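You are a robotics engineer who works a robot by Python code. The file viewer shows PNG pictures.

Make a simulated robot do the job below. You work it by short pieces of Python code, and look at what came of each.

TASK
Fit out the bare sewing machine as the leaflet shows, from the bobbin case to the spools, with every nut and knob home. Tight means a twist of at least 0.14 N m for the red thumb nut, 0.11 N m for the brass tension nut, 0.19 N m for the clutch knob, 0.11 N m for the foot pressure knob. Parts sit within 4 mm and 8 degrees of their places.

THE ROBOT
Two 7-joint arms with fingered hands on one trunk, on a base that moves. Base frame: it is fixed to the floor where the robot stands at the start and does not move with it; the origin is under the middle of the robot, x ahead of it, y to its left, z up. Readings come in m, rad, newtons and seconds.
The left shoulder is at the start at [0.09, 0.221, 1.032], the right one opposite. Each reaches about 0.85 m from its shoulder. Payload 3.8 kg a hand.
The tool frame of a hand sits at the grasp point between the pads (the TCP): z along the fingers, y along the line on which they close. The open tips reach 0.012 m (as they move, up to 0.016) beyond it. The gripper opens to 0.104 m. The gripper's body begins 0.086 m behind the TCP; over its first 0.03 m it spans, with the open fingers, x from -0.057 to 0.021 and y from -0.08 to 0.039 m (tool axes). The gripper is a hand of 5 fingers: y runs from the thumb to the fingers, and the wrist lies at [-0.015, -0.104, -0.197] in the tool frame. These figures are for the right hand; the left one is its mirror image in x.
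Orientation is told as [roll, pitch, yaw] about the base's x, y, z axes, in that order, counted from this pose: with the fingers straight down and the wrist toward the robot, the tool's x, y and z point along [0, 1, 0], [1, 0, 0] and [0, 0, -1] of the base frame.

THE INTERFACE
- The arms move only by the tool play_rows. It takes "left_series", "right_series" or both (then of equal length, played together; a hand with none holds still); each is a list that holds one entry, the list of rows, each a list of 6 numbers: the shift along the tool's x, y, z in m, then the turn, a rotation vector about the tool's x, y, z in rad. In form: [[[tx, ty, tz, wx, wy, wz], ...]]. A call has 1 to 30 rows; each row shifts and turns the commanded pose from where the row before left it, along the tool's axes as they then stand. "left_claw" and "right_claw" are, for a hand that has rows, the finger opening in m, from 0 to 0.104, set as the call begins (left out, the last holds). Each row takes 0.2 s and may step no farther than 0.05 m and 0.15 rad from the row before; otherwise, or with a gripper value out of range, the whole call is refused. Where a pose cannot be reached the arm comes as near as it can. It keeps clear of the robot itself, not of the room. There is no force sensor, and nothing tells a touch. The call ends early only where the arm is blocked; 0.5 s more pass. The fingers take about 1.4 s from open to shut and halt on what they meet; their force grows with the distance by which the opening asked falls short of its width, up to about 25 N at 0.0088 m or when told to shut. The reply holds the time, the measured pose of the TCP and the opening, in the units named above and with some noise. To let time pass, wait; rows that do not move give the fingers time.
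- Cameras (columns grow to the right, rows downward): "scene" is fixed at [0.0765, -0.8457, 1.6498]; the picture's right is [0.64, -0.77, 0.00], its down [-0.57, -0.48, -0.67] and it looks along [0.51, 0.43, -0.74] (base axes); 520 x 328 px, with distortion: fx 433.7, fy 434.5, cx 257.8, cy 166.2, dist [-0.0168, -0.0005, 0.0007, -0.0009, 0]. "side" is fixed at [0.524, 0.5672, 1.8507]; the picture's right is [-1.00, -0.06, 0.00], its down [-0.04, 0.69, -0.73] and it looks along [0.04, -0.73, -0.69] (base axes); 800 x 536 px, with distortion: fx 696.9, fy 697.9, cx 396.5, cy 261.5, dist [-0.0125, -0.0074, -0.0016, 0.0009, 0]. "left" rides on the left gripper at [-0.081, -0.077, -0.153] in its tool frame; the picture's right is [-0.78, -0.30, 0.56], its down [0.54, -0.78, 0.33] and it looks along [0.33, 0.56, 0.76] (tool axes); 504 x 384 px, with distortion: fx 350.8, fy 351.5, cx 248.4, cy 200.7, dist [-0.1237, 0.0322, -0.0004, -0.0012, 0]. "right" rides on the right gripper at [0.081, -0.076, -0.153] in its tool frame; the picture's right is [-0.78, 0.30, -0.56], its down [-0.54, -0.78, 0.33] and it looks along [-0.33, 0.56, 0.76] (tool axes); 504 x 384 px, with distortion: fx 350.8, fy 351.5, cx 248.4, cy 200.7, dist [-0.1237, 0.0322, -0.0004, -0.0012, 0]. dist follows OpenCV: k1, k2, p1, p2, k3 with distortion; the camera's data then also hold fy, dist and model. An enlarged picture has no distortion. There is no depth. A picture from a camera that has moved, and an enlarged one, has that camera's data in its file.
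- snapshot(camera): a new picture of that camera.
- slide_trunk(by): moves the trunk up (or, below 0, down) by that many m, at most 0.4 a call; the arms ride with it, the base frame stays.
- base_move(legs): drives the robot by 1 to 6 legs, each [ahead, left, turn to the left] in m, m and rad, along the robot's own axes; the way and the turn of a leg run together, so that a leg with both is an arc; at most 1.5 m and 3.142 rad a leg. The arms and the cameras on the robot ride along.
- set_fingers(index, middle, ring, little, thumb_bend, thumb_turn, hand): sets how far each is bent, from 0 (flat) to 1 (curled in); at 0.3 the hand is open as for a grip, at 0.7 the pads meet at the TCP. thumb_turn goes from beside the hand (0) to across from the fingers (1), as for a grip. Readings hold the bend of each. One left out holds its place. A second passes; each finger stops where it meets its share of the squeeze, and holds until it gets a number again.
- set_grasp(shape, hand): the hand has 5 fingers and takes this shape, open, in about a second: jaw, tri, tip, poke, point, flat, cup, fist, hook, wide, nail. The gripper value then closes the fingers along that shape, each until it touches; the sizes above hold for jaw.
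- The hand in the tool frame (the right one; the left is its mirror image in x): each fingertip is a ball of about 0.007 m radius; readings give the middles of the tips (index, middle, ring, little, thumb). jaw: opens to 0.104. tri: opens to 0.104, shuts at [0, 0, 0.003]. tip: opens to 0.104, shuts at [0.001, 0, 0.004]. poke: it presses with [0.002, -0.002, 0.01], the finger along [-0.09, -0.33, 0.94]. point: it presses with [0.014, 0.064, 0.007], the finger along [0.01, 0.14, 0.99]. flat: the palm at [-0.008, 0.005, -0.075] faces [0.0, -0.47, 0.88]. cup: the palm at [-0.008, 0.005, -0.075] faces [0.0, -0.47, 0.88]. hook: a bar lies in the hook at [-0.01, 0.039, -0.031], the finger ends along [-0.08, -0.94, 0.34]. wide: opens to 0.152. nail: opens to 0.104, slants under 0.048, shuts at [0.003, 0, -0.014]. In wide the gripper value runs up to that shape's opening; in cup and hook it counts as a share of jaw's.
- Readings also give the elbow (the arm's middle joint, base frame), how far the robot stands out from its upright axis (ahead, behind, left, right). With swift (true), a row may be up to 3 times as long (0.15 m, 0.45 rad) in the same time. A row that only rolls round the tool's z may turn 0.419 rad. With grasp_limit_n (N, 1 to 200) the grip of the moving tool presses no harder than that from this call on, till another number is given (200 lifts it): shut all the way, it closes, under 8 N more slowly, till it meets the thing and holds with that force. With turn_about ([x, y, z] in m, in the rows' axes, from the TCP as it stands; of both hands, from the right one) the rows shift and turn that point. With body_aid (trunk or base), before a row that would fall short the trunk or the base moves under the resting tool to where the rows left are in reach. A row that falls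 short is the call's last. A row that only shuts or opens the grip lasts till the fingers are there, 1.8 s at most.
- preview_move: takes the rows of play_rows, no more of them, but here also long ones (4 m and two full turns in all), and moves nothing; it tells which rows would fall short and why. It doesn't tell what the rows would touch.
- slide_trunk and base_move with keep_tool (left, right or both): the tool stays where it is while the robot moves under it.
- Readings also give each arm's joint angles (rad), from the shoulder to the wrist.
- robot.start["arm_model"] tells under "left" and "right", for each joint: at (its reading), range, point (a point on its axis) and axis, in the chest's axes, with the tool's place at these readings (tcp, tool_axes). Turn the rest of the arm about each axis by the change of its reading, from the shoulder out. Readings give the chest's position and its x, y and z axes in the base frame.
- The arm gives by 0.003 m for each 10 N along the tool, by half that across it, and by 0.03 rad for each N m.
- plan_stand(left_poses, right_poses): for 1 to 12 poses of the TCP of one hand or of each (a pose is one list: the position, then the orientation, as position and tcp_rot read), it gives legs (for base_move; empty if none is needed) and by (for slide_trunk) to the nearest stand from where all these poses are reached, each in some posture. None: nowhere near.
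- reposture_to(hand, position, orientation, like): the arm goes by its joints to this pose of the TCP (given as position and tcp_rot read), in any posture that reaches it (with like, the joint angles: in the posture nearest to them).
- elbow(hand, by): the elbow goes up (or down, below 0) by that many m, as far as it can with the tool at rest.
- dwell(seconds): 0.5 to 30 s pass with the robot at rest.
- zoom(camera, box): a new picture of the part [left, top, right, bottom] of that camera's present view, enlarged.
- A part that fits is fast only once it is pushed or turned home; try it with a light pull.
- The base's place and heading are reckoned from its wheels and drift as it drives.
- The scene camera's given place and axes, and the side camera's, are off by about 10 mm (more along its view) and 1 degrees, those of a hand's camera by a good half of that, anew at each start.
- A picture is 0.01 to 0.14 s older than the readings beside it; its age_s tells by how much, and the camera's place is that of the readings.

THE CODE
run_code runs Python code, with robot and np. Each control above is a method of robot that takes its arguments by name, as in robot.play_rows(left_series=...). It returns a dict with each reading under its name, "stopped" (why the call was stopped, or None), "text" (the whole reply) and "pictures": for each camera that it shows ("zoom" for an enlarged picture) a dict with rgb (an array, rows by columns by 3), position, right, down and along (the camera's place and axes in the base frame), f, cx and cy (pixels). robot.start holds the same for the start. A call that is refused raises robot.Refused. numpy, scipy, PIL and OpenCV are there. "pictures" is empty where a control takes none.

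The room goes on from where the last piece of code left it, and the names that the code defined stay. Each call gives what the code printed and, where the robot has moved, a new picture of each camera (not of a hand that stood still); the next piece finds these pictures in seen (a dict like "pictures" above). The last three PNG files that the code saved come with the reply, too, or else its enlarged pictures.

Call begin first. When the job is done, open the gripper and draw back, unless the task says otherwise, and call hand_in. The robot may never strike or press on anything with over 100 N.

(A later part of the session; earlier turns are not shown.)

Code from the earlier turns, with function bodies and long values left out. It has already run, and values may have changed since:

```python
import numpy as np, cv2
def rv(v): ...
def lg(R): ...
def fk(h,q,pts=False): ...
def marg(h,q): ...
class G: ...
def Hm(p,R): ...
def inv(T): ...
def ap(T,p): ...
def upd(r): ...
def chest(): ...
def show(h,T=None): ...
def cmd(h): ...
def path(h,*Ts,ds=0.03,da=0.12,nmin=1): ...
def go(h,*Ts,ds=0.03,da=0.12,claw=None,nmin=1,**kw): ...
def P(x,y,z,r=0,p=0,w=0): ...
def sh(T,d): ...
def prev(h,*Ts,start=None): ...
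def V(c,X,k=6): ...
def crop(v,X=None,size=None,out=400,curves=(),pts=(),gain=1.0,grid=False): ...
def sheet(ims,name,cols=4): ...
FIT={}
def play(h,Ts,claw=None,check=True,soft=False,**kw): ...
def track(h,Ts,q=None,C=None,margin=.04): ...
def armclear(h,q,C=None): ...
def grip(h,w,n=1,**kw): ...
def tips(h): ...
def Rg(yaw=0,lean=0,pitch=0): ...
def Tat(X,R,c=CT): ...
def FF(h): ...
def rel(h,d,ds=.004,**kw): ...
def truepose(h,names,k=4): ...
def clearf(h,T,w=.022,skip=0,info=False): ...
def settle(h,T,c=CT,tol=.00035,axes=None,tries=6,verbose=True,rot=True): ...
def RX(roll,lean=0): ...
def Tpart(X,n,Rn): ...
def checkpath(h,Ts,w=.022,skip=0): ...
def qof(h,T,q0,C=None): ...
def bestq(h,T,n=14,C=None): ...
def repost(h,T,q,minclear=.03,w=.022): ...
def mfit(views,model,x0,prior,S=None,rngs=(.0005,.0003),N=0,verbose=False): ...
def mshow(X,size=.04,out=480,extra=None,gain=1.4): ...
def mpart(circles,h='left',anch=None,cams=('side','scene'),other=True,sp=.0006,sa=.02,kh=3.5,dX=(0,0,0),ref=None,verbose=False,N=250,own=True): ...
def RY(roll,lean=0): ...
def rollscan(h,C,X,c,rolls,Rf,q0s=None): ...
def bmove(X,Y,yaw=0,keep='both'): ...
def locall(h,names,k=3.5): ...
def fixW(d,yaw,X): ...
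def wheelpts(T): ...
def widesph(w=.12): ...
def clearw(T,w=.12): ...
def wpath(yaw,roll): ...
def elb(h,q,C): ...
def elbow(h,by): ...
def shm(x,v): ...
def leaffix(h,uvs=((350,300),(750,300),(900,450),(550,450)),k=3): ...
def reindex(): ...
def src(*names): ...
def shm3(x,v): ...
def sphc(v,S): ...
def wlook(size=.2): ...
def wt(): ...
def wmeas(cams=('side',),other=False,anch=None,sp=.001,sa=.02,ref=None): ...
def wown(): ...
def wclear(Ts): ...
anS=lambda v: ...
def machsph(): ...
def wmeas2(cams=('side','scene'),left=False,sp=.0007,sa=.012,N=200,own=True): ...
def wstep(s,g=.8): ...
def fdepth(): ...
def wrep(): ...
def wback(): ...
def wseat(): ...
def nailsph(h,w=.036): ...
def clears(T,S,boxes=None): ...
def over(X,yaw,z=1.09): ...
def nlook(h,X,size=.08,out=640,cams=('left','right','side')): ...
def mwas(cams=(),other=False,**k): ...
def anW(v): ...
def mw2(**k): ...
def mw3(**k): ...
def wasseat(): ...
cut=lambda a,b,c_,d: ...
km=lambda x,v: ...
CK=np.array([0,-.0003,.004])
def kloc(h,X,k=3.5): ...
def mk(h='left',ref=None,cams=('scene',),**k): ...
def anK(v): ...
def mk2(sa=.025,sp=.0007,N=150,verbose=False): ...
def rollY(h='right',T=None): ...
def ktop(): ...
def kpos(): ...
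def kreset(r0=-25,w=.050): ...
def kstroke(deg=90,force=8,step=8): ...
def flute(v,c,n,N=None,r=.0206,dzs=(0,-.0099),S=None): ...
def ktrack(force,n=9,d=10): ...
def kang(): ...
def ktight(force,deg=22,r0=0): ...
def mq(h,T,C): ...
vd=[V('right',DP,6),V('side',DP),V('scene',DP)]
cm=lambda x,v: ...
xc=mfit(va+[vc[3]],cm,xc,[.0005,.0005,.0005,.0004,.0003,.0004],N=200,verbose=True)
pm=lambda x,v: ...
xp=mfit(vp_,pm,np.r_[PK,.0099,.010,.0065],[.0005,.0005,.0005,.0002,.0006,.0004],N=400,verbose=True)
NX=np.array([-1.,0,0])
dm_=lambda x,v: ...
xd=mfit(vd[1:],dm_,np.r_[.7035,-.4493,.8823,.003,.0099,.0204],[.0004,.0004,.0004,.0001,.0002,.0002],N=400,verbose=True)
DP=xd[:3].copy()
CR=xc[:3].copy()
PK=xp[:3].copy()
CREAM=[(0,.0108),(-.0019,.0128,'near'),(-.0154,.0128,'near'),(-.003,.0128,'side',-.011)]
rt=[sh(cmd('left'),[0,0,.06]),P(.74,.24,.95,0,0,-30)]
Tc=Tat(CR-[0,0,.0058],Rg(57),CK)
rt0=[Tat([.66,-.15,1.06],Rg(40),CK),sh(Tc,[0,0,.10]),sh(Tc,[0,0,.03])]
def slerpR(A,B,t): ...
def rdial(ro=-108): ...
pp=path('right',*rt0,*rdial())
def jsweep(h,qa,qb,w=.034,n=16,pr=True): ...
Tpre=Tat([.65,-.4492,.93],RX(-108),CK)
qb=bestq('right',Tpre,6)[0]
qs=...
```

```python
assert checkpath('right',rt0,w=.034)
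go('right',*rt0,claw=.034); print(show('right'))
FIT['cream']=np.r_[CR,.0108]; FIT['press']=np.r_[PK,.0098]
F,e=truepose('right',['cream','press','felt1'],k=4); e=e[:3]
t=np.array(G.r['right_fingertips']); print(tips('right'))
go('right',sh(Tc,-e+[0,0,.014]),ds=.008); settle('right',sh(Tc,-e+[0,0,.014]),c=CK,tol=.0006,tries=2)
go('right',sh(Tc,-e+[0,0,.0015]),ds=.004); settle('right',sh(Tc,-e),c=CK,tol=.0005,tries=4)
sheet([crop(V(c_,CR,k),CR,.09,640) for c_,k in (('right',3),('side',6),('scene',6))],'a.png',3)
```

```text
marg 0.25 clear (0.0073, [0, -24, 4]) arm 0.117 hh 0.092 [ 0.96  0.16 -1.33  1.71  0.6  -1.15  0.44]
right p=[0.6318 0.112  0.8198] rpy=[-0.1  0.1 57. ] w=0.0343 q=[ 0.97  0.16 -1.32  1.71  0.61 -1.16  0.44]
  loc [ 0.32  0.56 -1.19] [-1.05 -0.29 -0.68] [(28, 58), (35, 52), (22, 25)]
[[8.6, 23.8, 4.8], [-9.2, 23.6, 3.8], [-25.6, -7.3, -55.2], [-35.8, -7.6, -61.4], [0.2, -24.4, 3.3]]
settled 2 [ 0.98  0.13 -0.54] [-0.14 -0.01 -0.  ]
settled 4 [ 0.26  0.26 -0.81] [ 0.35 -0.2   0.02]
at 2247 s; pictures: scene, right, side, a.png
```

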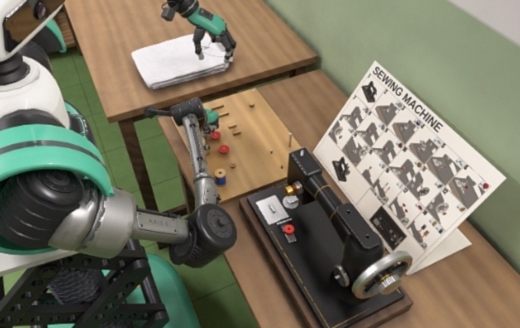

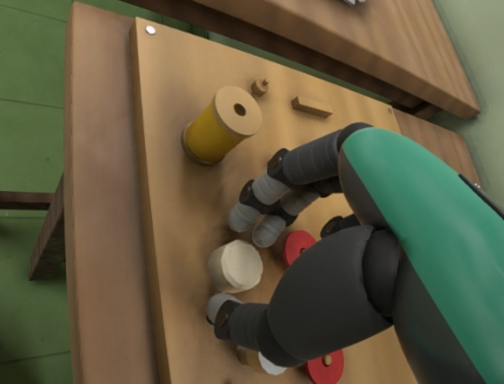

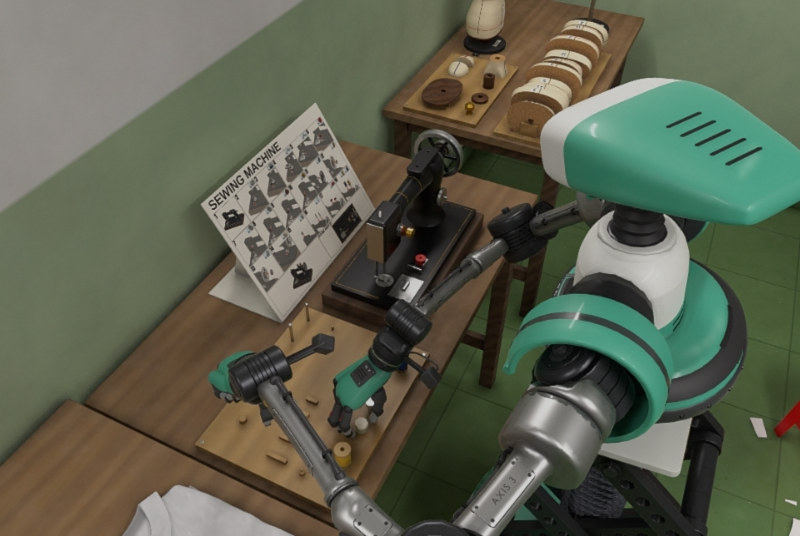

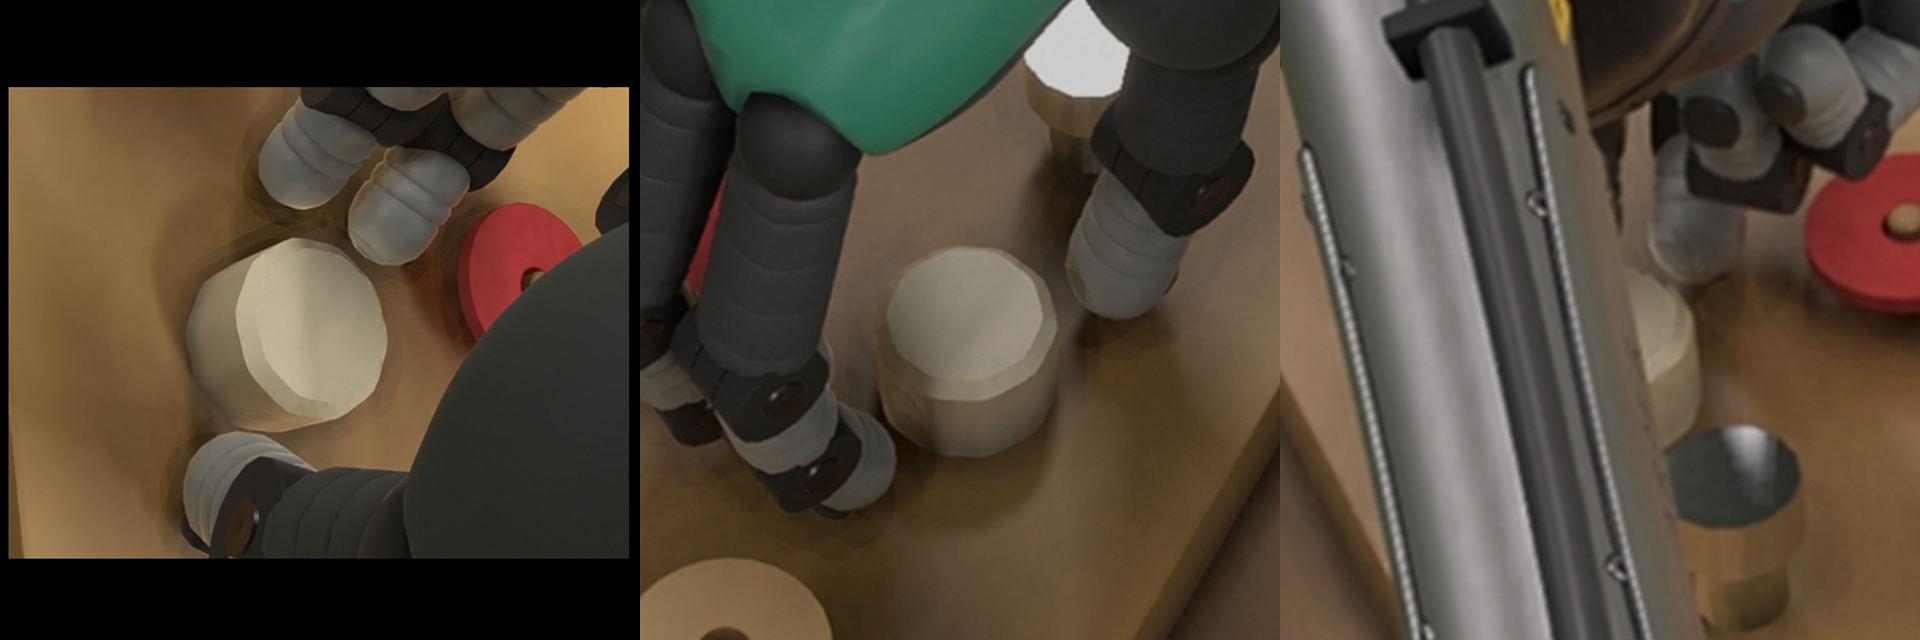

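```python
G.ch=ap(inv(FF('right')),CR); G.nh=np.array([0,0,-1.])
def mc(ref=CR,cams=('side',),**k): return mpart(CREAM,'right',cams=cams,other=False,ref=ref,kh=3.5,N=200,**k)[0]
c=mc(sa=.005)
assert abs(G.ch[0])<.0012 and abs(G.ch[1]+.0003)<.0018
grip('right',0,grasp_limit_n=8); upd(robot.dwell(seconds=.5)); print(tips('right')); c=mc()
rel('right',[0,0,.006],ds=.002); c=mc(); upd(robot.dwell(seconds=2.5)); c=mc(); print(np.round(G.nh,3))
sheet(mshow(c-[0,0,.006],.07,640),'a.png',3)
```

```text
rel [-0.35 -0.66  0.7 ] n [0.003 0.007 1.   ] inhand [ 0.  -0.7 -2.1] 0.0343
[[9.0, 15.1, 4.0], [-8.7, 15.8, 4.0], [-25.0, -7.3, -62.6], [-36.6, -7.4, -69.4], [1.4, -17.6, 3.2]]
  rel [ 0.15 -0.43  0.69] n [0.009 0.01  1.   ] inhand [-0.3 -0.2 -2.1] 0.0174
  rel [ 0.2  -1.66  8.11] n [ 0.044 -0.019  0.999] inhand [-0.8 -0.3 -2.6] 0.0181
  rel [ 0.38 -1.37  7.85] n [ 0.044 -0.011  0.999] inhand [-0.8 -0.2 -2.3] 0.0181
[-0.043  0.022 -0.999]
at 2253 s; pictures: scene, right, side, a.png
```

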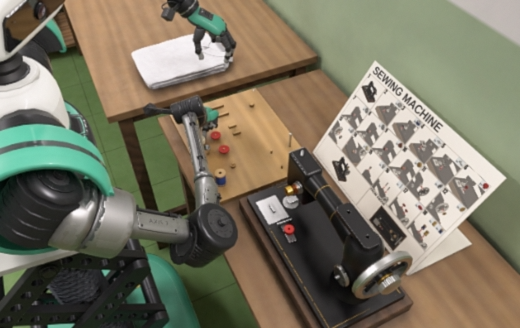

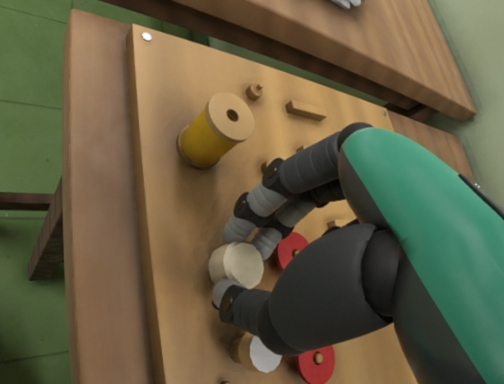

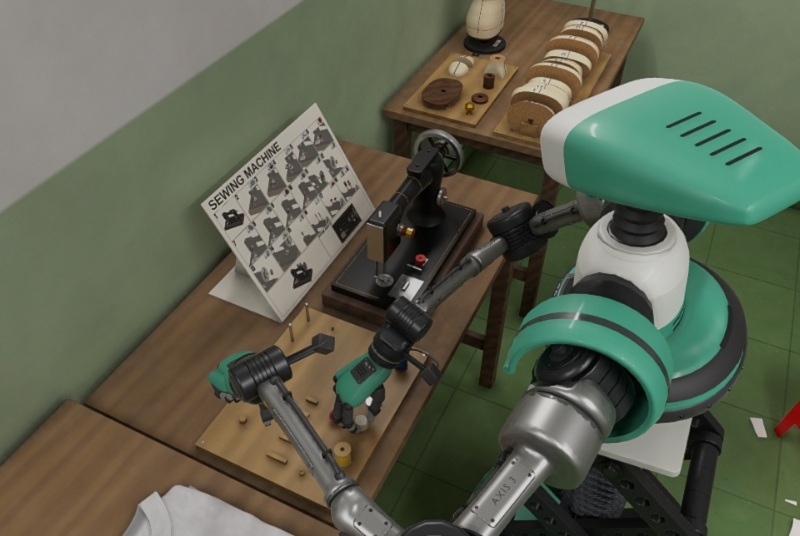

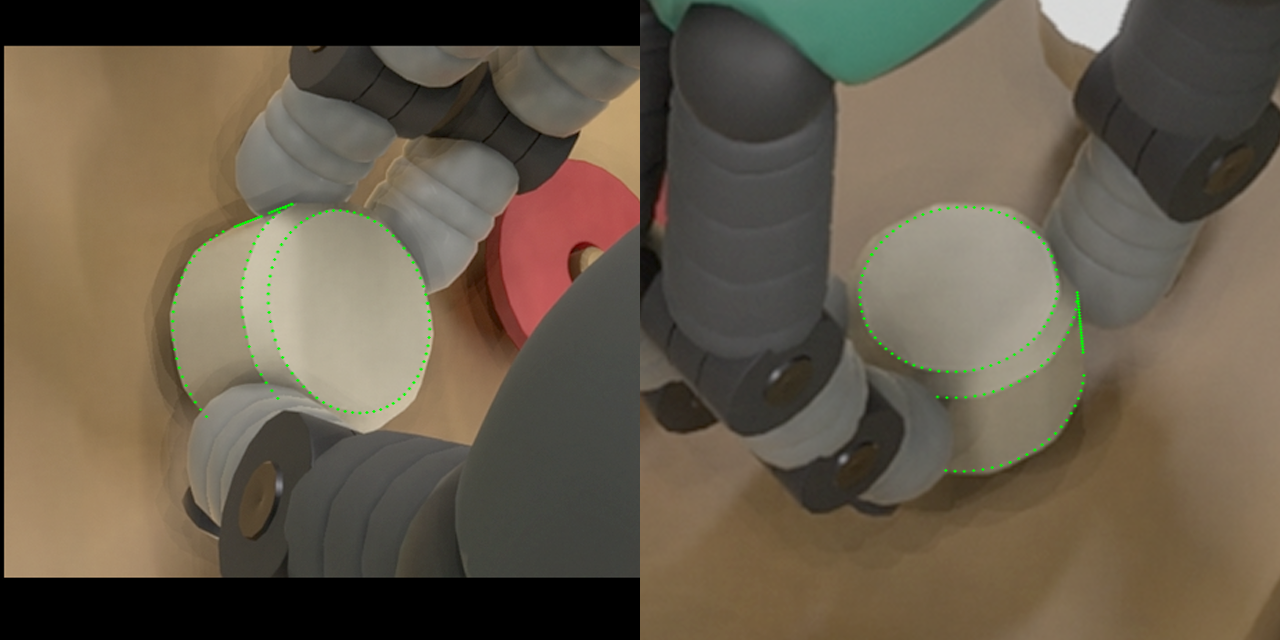

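```python
rt=[sh(cmd('right'),[0,0,.08]),Tat([.63,-.10,1.0],Rg(57),CK),Tat([.62,-.27,1.04],Rg(57),CK)]
assert checkpath('right',rt,w=.024); go('right',rt[0],ds=.012); go('right',*rt[1:]); print(show('right'))
qa=np.array(G.r['right_joint angles'])
for X in ([.65,-.4492,.96],[.64,-.45,1.0],[.635,-.47,.98]):
    Tpre=Tat(X,RX(-108),CK); q=qof('right',Tpre,qb); print(X,np.round(q,2),jsweep('right',qa,q,pr=False))
```

```text
marg 0.18 clear (0.0369, [0, -19, 4]) arm 0.12 hh 0.095 [ 0.78  1.42 -0.37  2.29  1.8  -1.23 -0.19]
right p=[ 0.6218 -0.2678  1.0454] rpy=[ 0.2  0.1 56.9] w=0.018 q=[ 0.8   1.4  -0.39  2.29  1.78 -1.25 -0.18]
[0.65, -0.4492, 0.96] [-0.4   0.31  0.8   2.15 -1.34  1.17  0.2 ] [0.0442 0.1225 0.2273]
[0.64, -0.45, 1.0] [-0.41  0.34  0.88  2.23 -1.31  1.19  0.31] [0.0556 0.1482 0.2273]
[0.635, -0.47, 0.98] [-0.41  0.33  0.89  2.15 -1.27  1.23  0.23] [0.0519 0.1356 0.2273]
at 2258 s; pictures: scene, right, side
```

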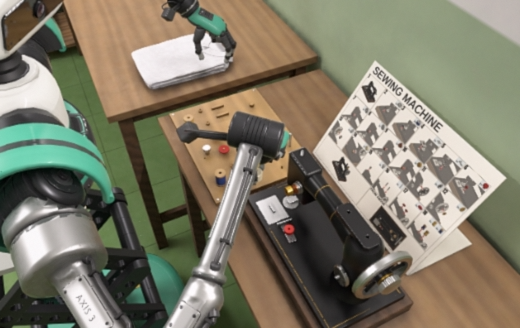

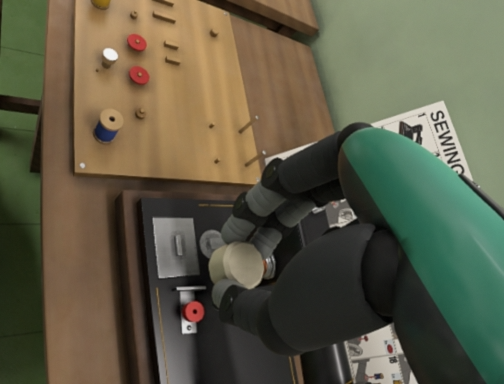

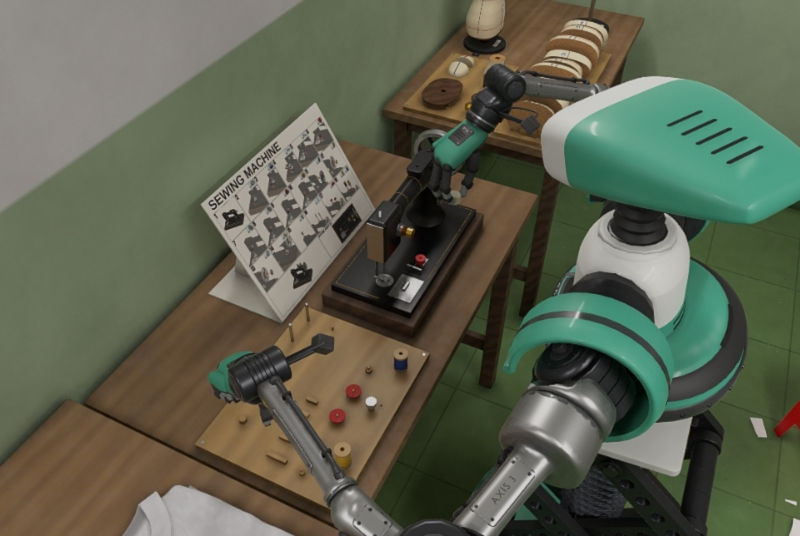

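```python
go('right',Tat([.65,-.29,1.11],Rg(57),CK)); qa=np.array(G.r['right_joint angles'])
Tpre=Tat([.67,-.46,1.12],RX(-108),CK); q=qof('right',Tpre,qb); print(np.round(qa,2),np.round(q,2),jsweep('right',qa,q))
try: repost('right',Tpre,q,minclear=.04,w=.024)
except robot.Refused as ex: print('refused',ex)
c=mc(ref=None,cams=('side',),sa=.03); print(np.round(G.nh,3))
```

```text
[ 0.65  -0.289  1.116] [-0.01 -0.   -1.  ] [0.14  0.249 0.436]
[ 0.786 -0.31   1.199] [ 0.64  0.1  -0.76] [0.185 0.231 0.406]
[ 0.803 -0.383  1.321] [ 0.98 -0.04 -0.17] [0.237 0.221 0.375]
[ 0.73  -0.414  1.373] [ 0.92 -0.11  0.37] [0.212 0.211 0.344]
[ 0.687 -0.399  1.3  ] [0.88 0.06 0.47] [0.149 0.208 0.313]
[ 0.666 -0.46   1.12 ] [ 1. -0.  0.] [0.118 0.235 0.283]
[ 1.07  1.19 -0.4   2.08  1.79 -1.55 -0.17] [-0.25  0.66  0.97  2.23 -1.28  1.18  0.69] [0.1183 0.2057 0.2827]
repost clear [0.118 0.206 0.416] [-0.25  0.66  0.97  2.23 -1.28  1.18  0.69]
refused it found no way there; nothing moved
  rel [ 650.85 -289.65 1117.39] n [0.054 0.013 0.998] inhand [-0.7 -0.3 -2. ] 0.018
[-0.033  0.037 -0.999]
at 2259 s; pictures: scene, right, side, 5286_zoom.png, 5287_zoom.png
```

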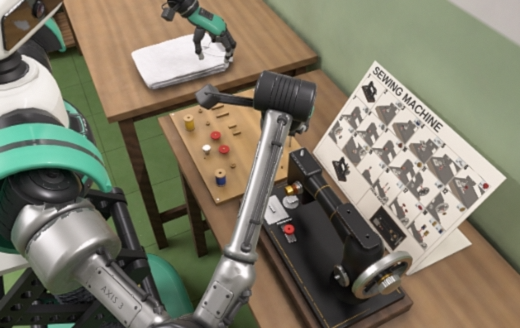

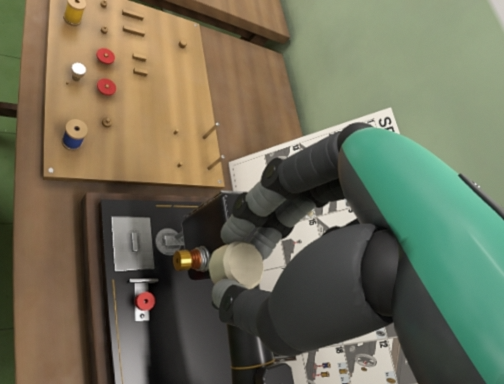

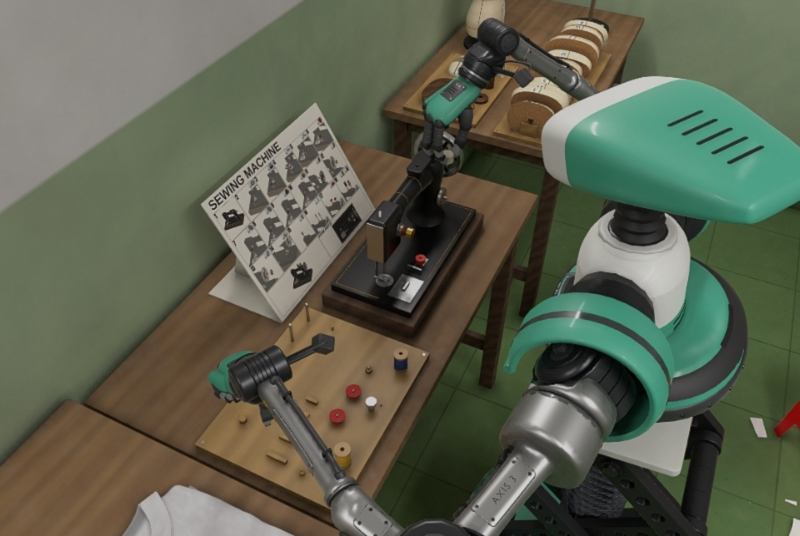

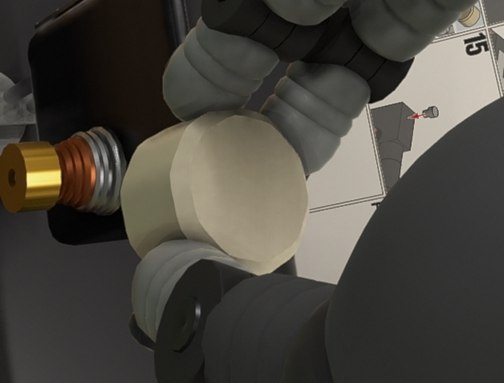

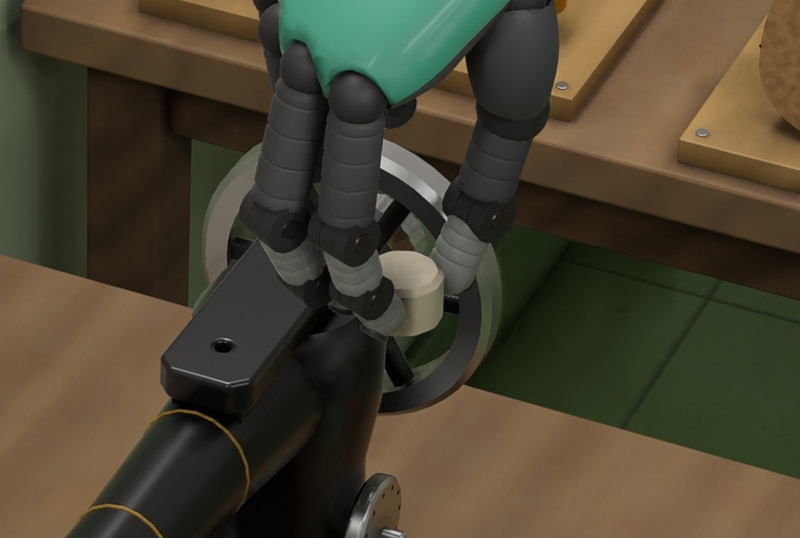

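```python
def repath(h,qb,ts=(.35,.68,1.),w=.024):
    qa=np.array(G.r[h+'_joint angles'])
    for t in ts:
        q=qa+(qb-qa)*t; T=chest()@Hm(*fk(h,q)); repost(h,T,q,minclear=.04,w=w)
G.qa_cream=qa.copy(); repath('right',q)
c=mc(ref=None,cams=('side',),sa=.03); print(np.round(G.nh,3))
rt=[Tpart([.65,-.452,.95],NX,RX(-108)),Tpart(DP+NX*.035,NX,RX(-108))]; print(checkpath('right',rt,w=.024)); print(prev('right',*path('right',*rt))[:200])
```

```text
repost clear [0.138 0.224 0.416] [ 0.61  1.01  0.08  2.13  0.72 -0.6   0.13]
None {}
right p=[ 0.8112 -0.365   1.2937] rpy=[-45.4 -61.7  49.5] w=0.018 q=[ 0.62  1.34 -0.07  2.13  0.49 -0.44  0.64]
repost clear [0.184 0.201 0.49 ] [ 0.17  0.83  0.53  2.18 -0.3   0.3   0.41]
Traceback (most recent call last):
  File "code291", line 5, in <module>
    G.qa_cream=qa.copy(); repath('right',q)
                          ~~~~~~^^^^^^^^^^^
  File "code291", line 4, in repath
    q=qa+(qb-qa)*t; T=chest()@Hm(*fk(h,q)); repost(h,T,q,minclear=.04,w=w)
                                            ~~~~~~^^^^^^^^^^^^^^^^^^^^^^^^
Refused: it found no way there; nothing moved
at 2262 s; pictures: scene, right, side
```

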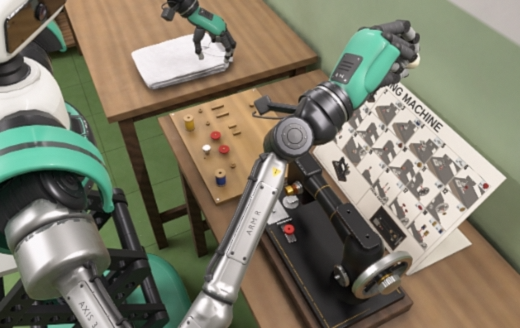

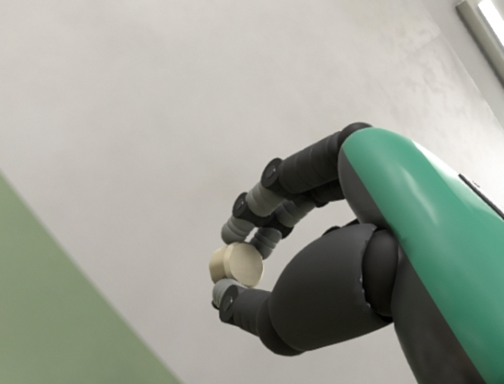

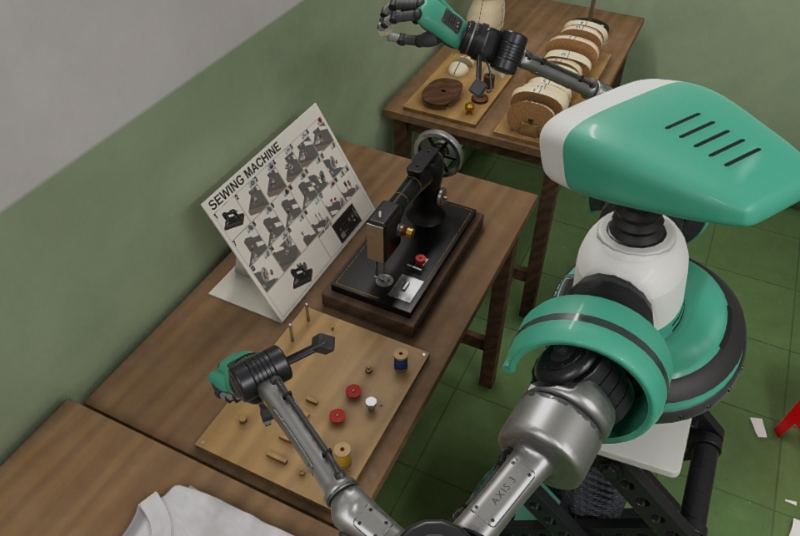

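```python
qa=np.array(G.r['right_joint angles'])
def dev(h,qa,qb):
    Ps=np.array([(chest()@Hm(*fk(h,qa+(qb-qa)*t)))[:3,3] for t in np.linspace(0,1,15)]); d=Ps[-1]-Ps[0]; d/=np.linalg.norm(d); e=Ps-Ps[0]; return round(float(np.linalg.norm(e-np.outer(e@d,d),axis=1).max()),3)
cands=[]
for X in ([.67,-.46,1.12],[.70,-.46,1.12],[.74,-.45,1.15],[.68,-.45,1.06]):
    T=Tat(X,RX(-108),CK); q=qof('right',T,qb); print(X,np.round(q,2),jsweep('right',qa,q,pr=False),dev('right',qa,q)); cands.append((T,q))
    print('   ',prev('right',T)[:160])
```

```text
[0.67, -0.46, 1.12] [-0.25  0.66  0.98  2.24 -1.28  1.18  0.69] [0.1183 0.2099 0.2762] 0.108
    every row is in reach
right fingertips at the last pose, as now bent (base frame): [[0.448, -0.67, 1.106], [0.452, -0.664, 1.123], [0.383, -0.651, 1.144], [0.37
[0.7, -0.46, 1.12] [-0.17  0.72  0.88  2.17 -1.33  1.14  0.7 ] [0.1101 0.2005 0.3438] 0.094
    every row is in reach
right fingertips at the last pose, as now bent (base frame): [[0.476, -0.682, 1.106], [0.48, -0.675, 1.123], [0.41, -0.663, 1.144], [0.407
[0.74, -0.45, 1.15] [-0.02  0.86  0.73  2.09 -1.37  1.07  0.8 ] [0.1273 0.2022 0.3803] 0.082
    every row is in reach
right fingertips at the last pose, as now bent (base frame): [[0.517, -0.688, 1.136], [0.521, -0.681, 1.153], [0.451, -0.669, 1.174], [0.4
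[0.68, -0.45, 1.06] [-0.28  0.54  0.86  2.22 -1.34  1.14  0.54] [0.0645 0.1706 0.2883] 0.08
    every row is in reach
right fingertips at the last pose, as now bent (base frame): [[0.461, -0.665, 1.046], [0.465, -0.659, 1.063], [0.396, -0.646, 1.084], [0.3
at 2262 s; pictures: scene, side
```

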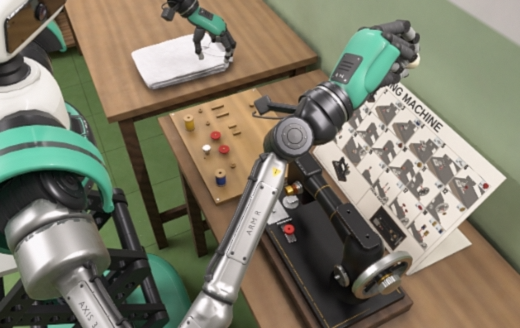

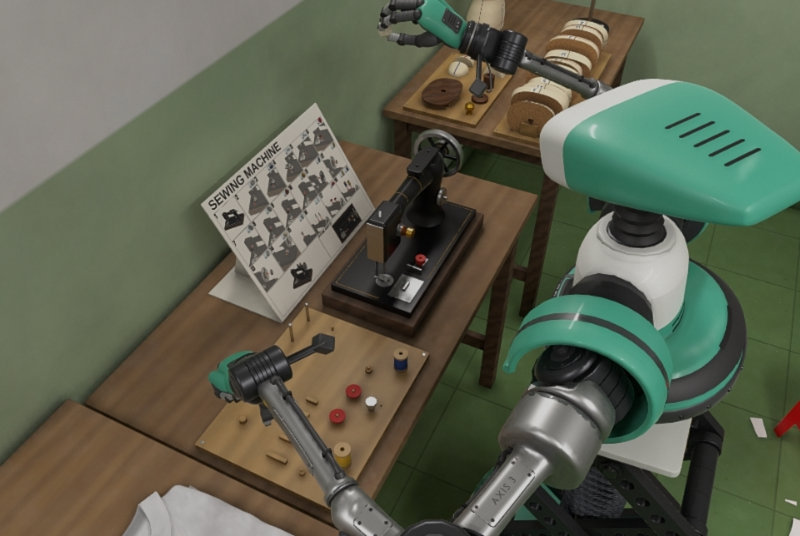

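```python
repost('right',*cands[1],minclear=.04,w=.024)
c=mc(ref=None,cams=('side',),sa=.03); print(np.round(G.nh,3))
rt=[Tpart([.655,-.455,1.04],NX,RX(-108)),Tpart([.65,-.452,.93],NX,RX(-108)),Tpart(DP+NX*.035,NX,RX(-108))]; print(checkpath('right',rt,w=.024)); print(prev('right',*path('right',*rt))[:200])
```

```text
repost clear [0.109 0.201 0.49 ] [-0.17  0.72  0.88  2.17 -1.33  1.14  0.7 ]
Traceback (most recent call last):
  File "code293", line 1, in <module>
    repost('right',*cands[1],minclear=.04,w=.024)
    ~~~~~~^^^^^^^^^^^^^^^^^^^^^^^^^^^^^^^^^^^^^^^
Refused: it found no way there; nothing moved
at 2262 s; pictures: scene, side
```

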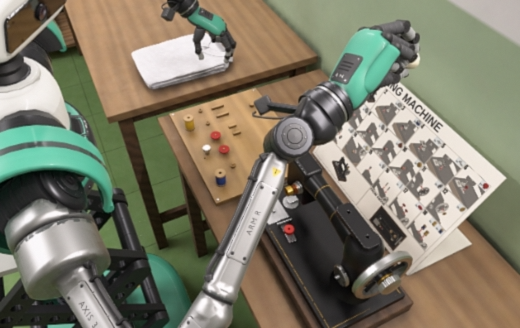

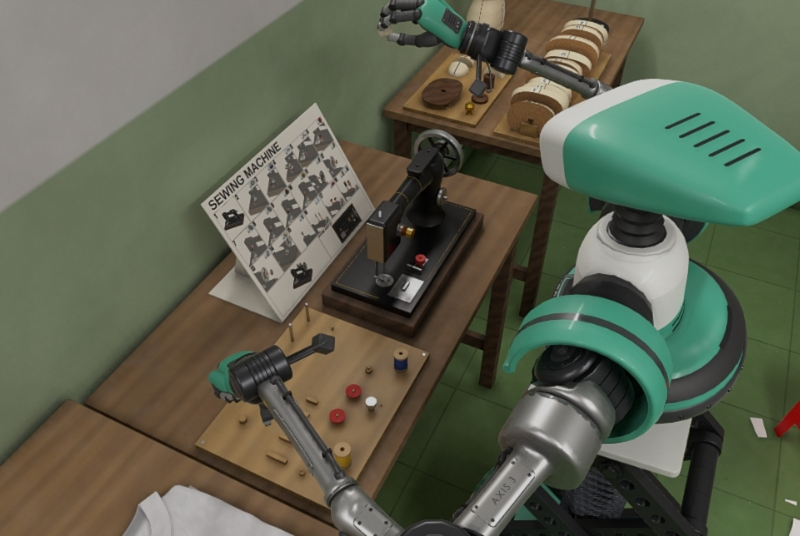

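```python
rt=[Tat([.70,-.46,1.13],RX(-108),CK),Tat([.655,-.455,1.04],RX(-108),CK),Tat([.65,-.452,.93],RX(-108),CK),Tat(DP+NX*.035,RX(-108),CK),Tat(DP+NX*.004,RX(-108),CK)]
pp=path('right',*rt); print(len(pp)); print(prev('right',*[pp[int(i)] for i in np.linspace(0,len(pp)-1,min(30,len(pp)))])[:300]); qs=track('right',pp)
if qs is not None:
    for T,q in list(zip(pp,qs))[::2]: print(np.round(T[:3,3],2),round(clearf('right',T,.024),3),round(armclear('right',q),3),round(marg('right',q),2),np.round(q,1))
print(np.round(robot.start['arm_model']['right']['range'],2).tolist())
```

```text
25
every row is in reach
right fingertips at the last pose, as now bent (base frame): [[0.48, -0.673, 0.869], [0.484, -0.666, 0.885], [0.414, -0.654, 0.907], [0.411, -0.648, 0.918], [0.469, -0.698, 0.886]]
[[-1.15, 2.97], [-0.4, 2.57], [-2.57, 2.57], [0.03, 2.51], [-2.86, 2.86], [-2.01, 2.01], [-3.0, 3.0]]
at 2262 s; pictures: scene, side
```

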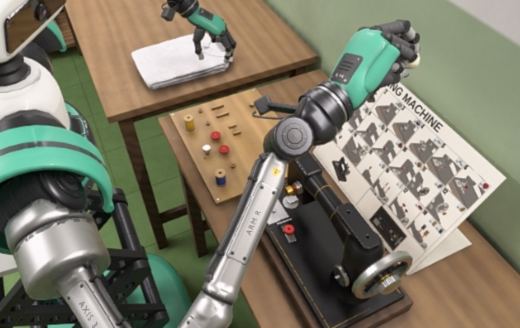

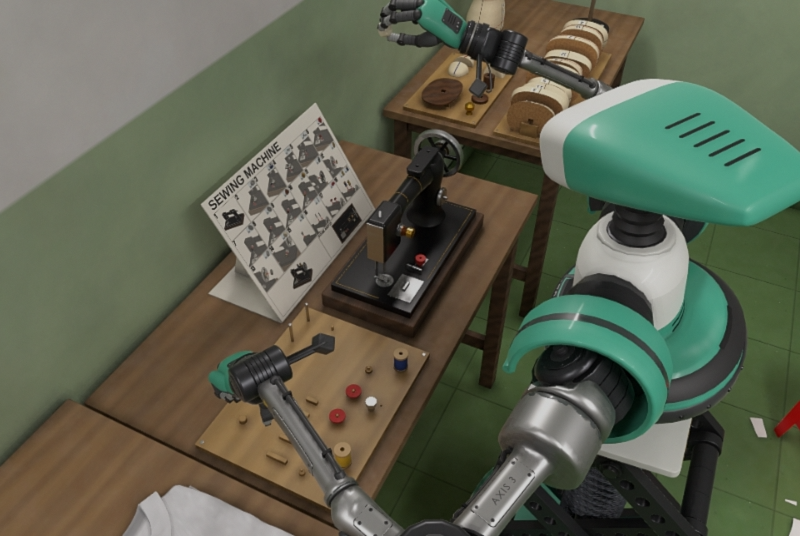

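```python
print([round(clearf('right',T,.024),3) for T in pp])
go('right',rt[0],ds=.02,da=.08); print(show('right'))
c=mc(ref=None,cams=('side',),sa=.03); print(np.round(G.nh,3))
rt=[Tpart([.655,-.455,1.04],NX,RX(-108)),Tpart([.65,-.452,.93],NX,RX(-108)),Tpart(DP+NX*.035,NX,RX(-108))]
print(checkpath('right',rt,w=.024))
```

```text
[0.235, 0.222, 0.21, 0.2, 0.187, 0.174, 0.163, 0.156, 0.151, 0.15, 0.141, 0.13, 0.119, 0.1, 0.084, 0.073, 0.065, 0.05, 0.042, 0.044, 0.045, 0.039, 0.037, 0.022, 0.006]
right p=[ 0.6952 -0.4618  1.1291] rpy=[-90.1  18.4  90.1] w=0.0181 q=[-0.45  0.89  0.99  2.16  2.02 -0.94 -2.52]
  rel [ 692.59 -461.91 1131.13] n [-1.     0.028  0.003] inhand [-1.3 -0.4 -2.3] 0.0181
[-0.015  0.027 -1.   ]
no track
False
at 2266 s; pictures: scene, right, side, 5306_zoom.png, 5307_zoom.png
```

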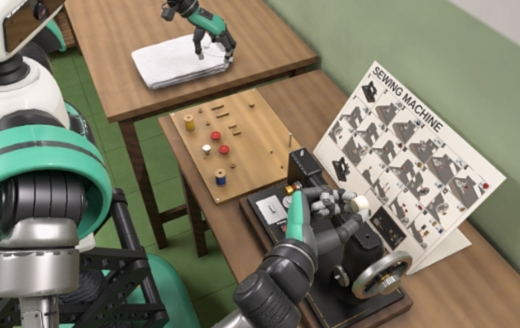

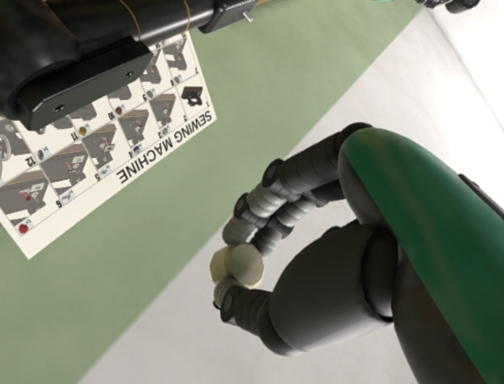

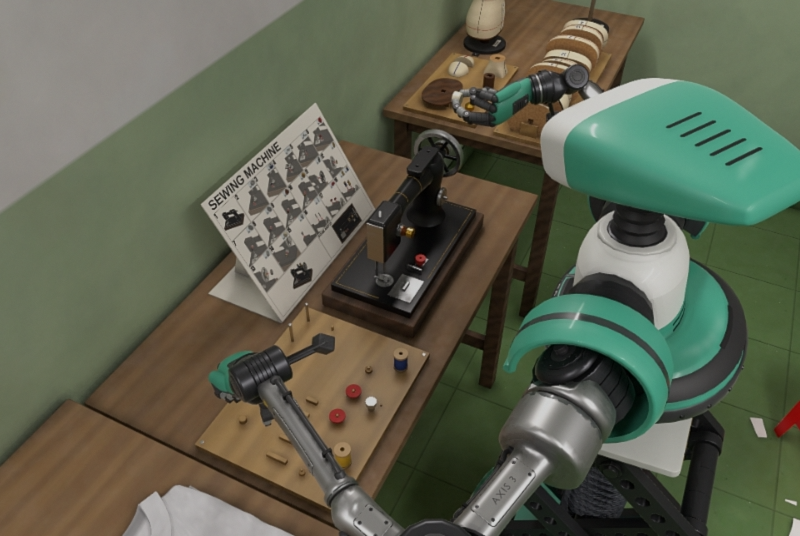

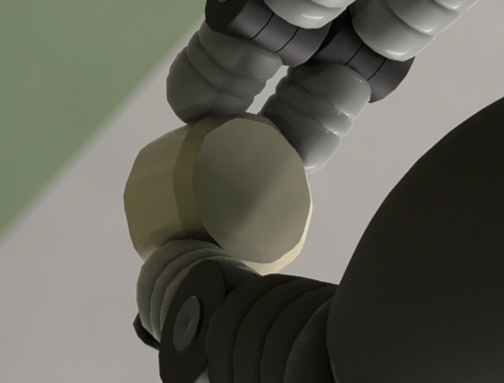

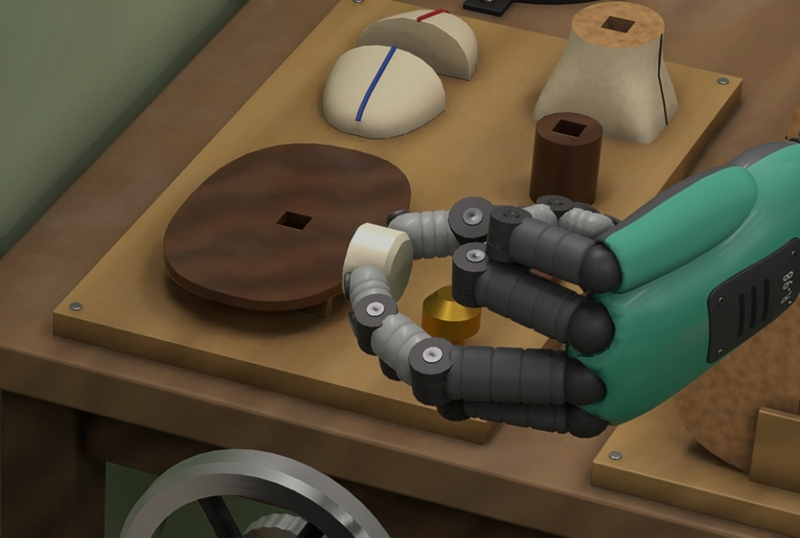

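```python
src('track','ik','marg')
for ro in (-180,-165,-150,-135,-120,-108,-95):
    T=Tat(DP+NX*.004,RX(ro),CK); Ts=path('right',Tat([.66,-.455,1.08],RX(ro),CK),Tat([.65,-.452,.93],RX(ro),CK),T); qs=track('right',Ts)
    print(ro,None if qs is None else (round(marg('right',qs[-1]),2),np.round(qs[-1],2),round(armclear('right',qs[-1]),3)),clearf('right',T,.034,.034,True),prev('right',*[Ts[int(i)] for i in np.linspace(0,len(Ts)-1,min(30,len(Ts)))])[:110].split('\n')[0])
```

```text
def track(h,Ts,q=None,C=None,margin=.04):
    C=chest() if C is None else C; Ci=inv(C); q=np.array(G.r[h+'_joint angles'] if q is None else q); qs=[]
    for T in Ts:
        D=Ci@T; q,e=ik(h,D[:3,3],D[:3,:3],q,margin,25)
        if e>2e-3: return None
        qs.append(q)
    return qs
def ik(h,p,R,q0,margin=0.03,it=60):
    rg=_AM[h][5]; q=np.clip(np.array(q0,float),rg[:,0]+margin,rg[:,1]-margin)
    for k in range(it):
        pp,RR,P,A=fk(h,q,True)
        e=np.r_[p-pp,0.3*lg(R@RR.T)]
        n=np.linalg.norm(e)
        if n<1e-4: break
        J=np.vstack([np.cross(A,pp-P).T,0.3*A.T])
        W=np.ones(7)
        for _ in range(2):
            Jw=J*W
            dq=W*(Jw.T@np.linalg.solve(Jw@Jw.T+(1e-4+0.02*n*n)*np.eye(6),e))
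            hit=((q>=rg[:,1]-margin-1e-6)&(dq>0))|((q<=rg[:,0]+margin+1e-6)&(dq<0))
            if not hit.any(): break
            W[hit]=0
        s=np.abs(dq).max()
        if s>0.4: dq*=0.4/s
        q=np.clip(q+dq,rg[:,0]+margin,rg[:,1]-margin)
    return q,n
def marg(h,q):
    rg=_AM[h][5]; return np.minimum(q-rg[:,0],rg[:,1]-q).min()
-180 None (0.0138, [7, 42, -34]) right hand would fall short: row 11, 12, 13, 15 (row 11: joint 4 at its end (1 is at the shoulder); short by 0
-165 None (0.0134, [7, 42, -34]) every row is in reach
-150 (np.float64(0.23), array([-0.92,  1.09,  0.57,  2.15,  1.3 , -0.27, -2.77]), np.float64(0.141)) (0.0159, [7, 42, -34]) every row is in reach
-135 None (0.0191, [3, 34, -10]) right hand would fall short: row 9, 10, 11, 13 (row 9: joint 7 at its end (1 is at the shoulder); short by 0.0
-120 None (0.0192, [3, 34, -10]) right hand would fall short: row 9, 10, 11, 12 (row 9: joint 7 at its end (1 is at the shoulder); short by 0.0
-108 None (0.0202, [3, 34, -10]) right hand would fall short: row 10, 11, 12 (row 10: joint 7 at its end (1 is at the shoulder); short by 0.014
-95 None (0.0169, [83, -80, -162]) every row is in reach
at 2266 s; pictures: scene, side
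```

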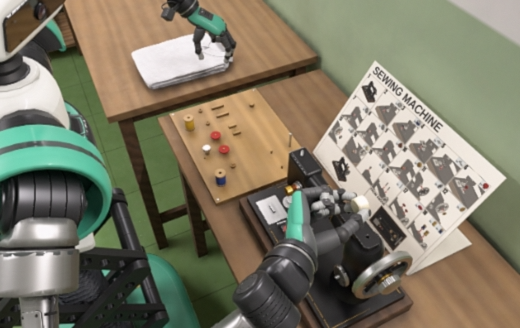

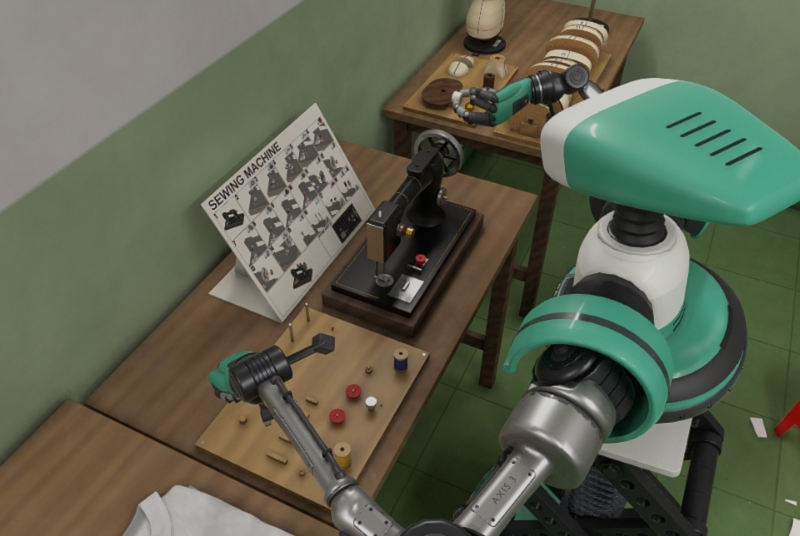

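```python
for seq in ([-150,-190,-230,-270],[-150,-190,-230,-255],[-70,-30,10,50,90],[-70,-30,10,50,80]):
  for X0 in ([.70,-.46,1.13],[.74,-.46,1.15]):
    ro=seq[-1]; way=[Tat(X0,RX(r),CK) for r in seq]+[Tat([.655,-.455,1.06],RX(ro),CK),Tat([.65,-.452,.93],RX(ro),CK),Tat(DP+NX*.004,RX(ro),CK)]
    Ts=path('right',*way); qs=track('right',Ts)
    print(seq,X0,None if qs is None else (round(min(marg('right',q) for q in qs),2),round(marg('right',qs[-1]),2),np.round(qs[-1],2),round(min(armclear('right',q) for q in qs),3)),round(min(clearf('right',T,.024,.034) for T in Ts),3),prev('right',*[Ts[int(i)] for i in np.linspace(0,len(Ts)-1,30)])[:130].split('\n')[0])
```

```text
[-150, -190, -230, -270] [0.7, -0.46, 1.13] None 0.011 right hand would fall short: row 14, 15, 16, 17, 18, 19, 20, 21, 22, 23, 24, 25, 26, 27, 28, 29, 30 (row 14: joint 4 at its end (1
[-150, -190, -230, -270] [0.74, -0.46, 1.15] None 0.011 right hand would fall short: row 20, 21, 22, 23, 24, 25, 26, 27, 30 (row 20: joint 1, 7 at its end (1 is at the shoulder); short b
[-150, -190, -230, -255] [0.7, -0.46, 1.13] None 0.005 right hand would fall short: row 15, 16, 17, 18, 19, 20, 21, 22, 23, 24, 25, 26, 27, 28, 29, 30 (row 15: joint 4 at its end (1 is 
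[-150, -190, -230, -255] [0.74, -0.46, 1.15] None 0.005 right hand would fall short: row 21, 22, 23, 24, 25, 26, 27, 28 (row 21: joint 4 at its end (1 is at the shoulder); short by 0.029
[-70, -30, 10, 50, 90] [0.7, -0.46, 1.13] None 0.011 right hand would fall short: row 20, 21, 22, 23, 24, 25, 26 (row 20: joint 4 at its end (1 is at the shoulder); short by 0.002 m a
[-70, -30, 10, 50, 90] [0.74, -0.46, 1.15] None 0.011 right hand would fall short: row 23, 24, 25, 26, 27 (row 23: joint 4 at its end (1 is at the shoulder); short by 0.022 m and 0.0 r
[-70, -30, 10, 50, 80] [0.7, -0.46, 1.13] None 0.013 right hand would fall short: row 22, 23, 24, 25 (row 22: joint 4 at its end (1 is at the shoulder); short by 0.002 m and 0.227 rad
[-70, -30, 10, 50, 80] [0.74, -0.46, 1.15] None 0.013 right hand would fall short: row 23, 24, 25, 26 (row 23: joint 4 at its end (1 is at the shoulder); short by 0.033 m and 0.0 rad;
at 2266 s; pictures: scene, side
```

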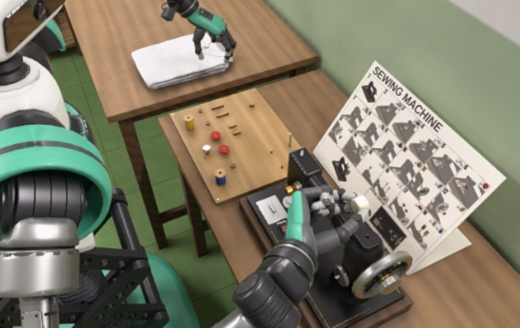

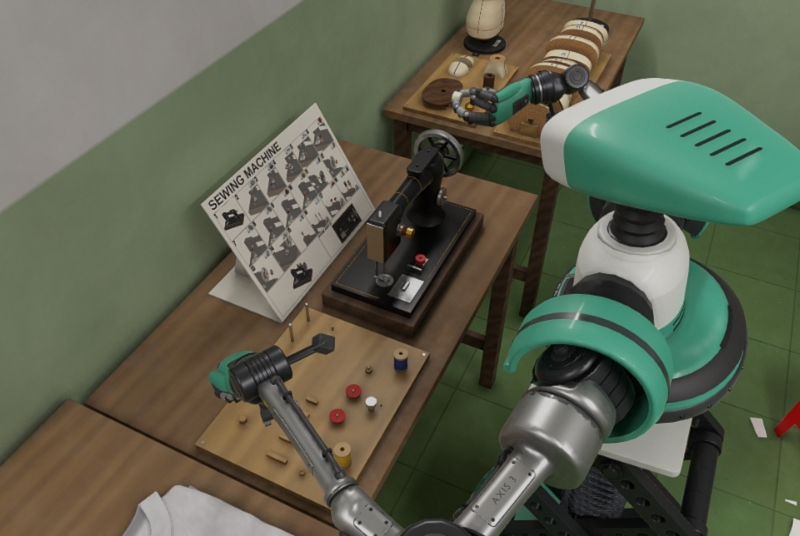

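```python
def FKq(h,q): return chest()@Hm(*fk(h,q))
def jrows(h,qs_,dq=.1):
    out=[]; qa=np.array(G.r[h+'_joint angles']); D=inv(FKq(h,qa))@cmd(h)
    for qb_ in qs_:
        n=max(1,int(np.ceil(np.abs(qb_-qa).max()/dq))); out+=[FKq(h,qa+(qb_-qa)*k/n)@D for k in range(1,n+1)]; qa=qb_
    return out
qa=np.array(G.r['right_joint angles']); q1=qa.copy(); q1[5]=-.4
Ts=jrows('right',[q1]); print([np.round(T[:3,3],2).tolist() for T in Ts],min(clearf('right',T) for T in Ts))
play('right',Ts); print(show('right'))
qa=np.array(G.r['right_joint angles']); qf=qa.copy(); qf[4]-=np.pi; qf[5]*=-1; qf[6]+=np.pi
print(jsweep('right',qa,qf,pr=False))
try: repost('right',cmd('right'),qf,minclear=.04,w=.024)
except robot.Refused as ex: print('refused',ex)
```

```text
[[0.7, -0.47, 1.15], [0.71, -0.48, 1.16], [0.71, -0.49, 1.18], [0.72, -0.5, 1.19], [0.72, -0.52, 1.21], [0.72, -0.53, 1.22]] 0.12765491935794337
right p=[ 0.7176 -0.533   1.2224] rpy=[-109.     3.1   67.4] w=0.0181 q=[-0.32  0.84  0.94  2.15  1.9  -0.49 -2.44]
[0.1445 0.2212 0.3593]
repost clear [0.143 0.22  0.65 ] [-0.33  0.85  0.93  2.15 -1.25  0.47  0.71]
refused it found no way there; nothing moved
at 2268 s; pictures: scene, right, side
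```

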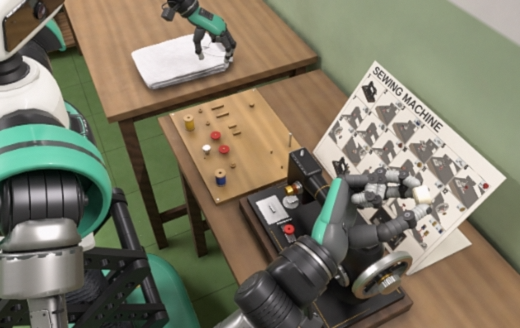

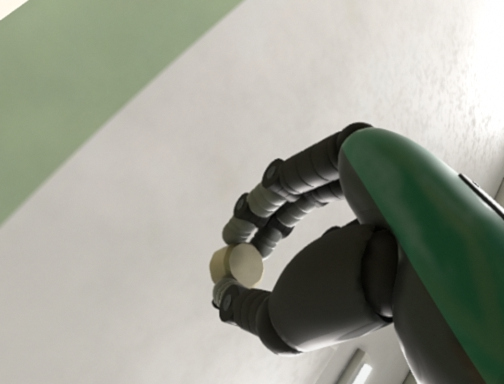

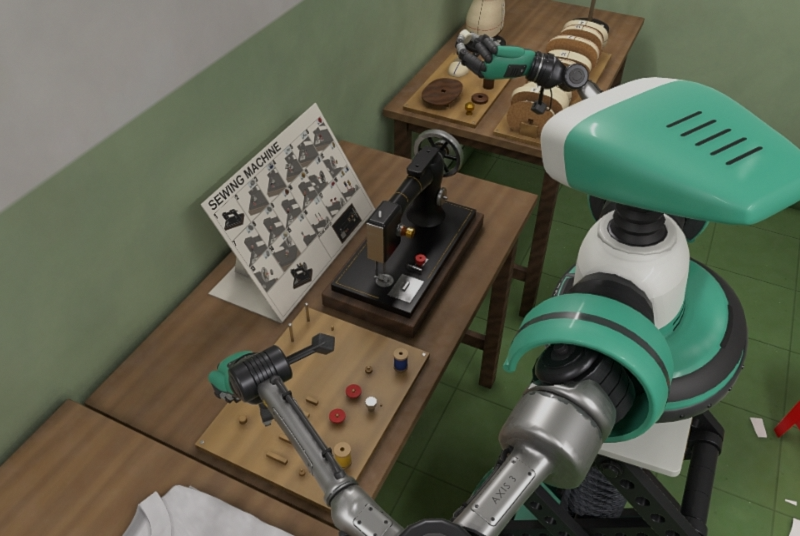

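```python
qa=np.array(G.r['right_joint angles']); q1=qa.copy(); q1[5]=.45
Ts=jrows('right',[q1],.09); print([np.round(T[:3,3],2).tolist() for T in Ts[::3]],min(clearf('right',T) for T in Ts)); print(prev('right',*Ts)[:150])
play('right',Ts); print(show('right'))
```

```text
[[0.71, -0.54, 1.24], [0.7, -0.58, 1.28], [0.67, -0.62, 1.31], [0.63, -0.65, 1.33]] 0.14406878498331566
every row is in reach
right fingertips at the last pose, as now bent (base frame): [[0.334, -0.853, 1.34], [0.325, -0.845, 1.351], [0.306, -0.785, 1.3
right p=[ 0.6164 -0.6683  1.3344] rpy=[-130.5  -35.9   41.7] w=0.0181 q=[-0.3   0.83  0.93  2.15  1.91  0.44 -2.46]
at 2271 s; pictures: scene, right, side
```

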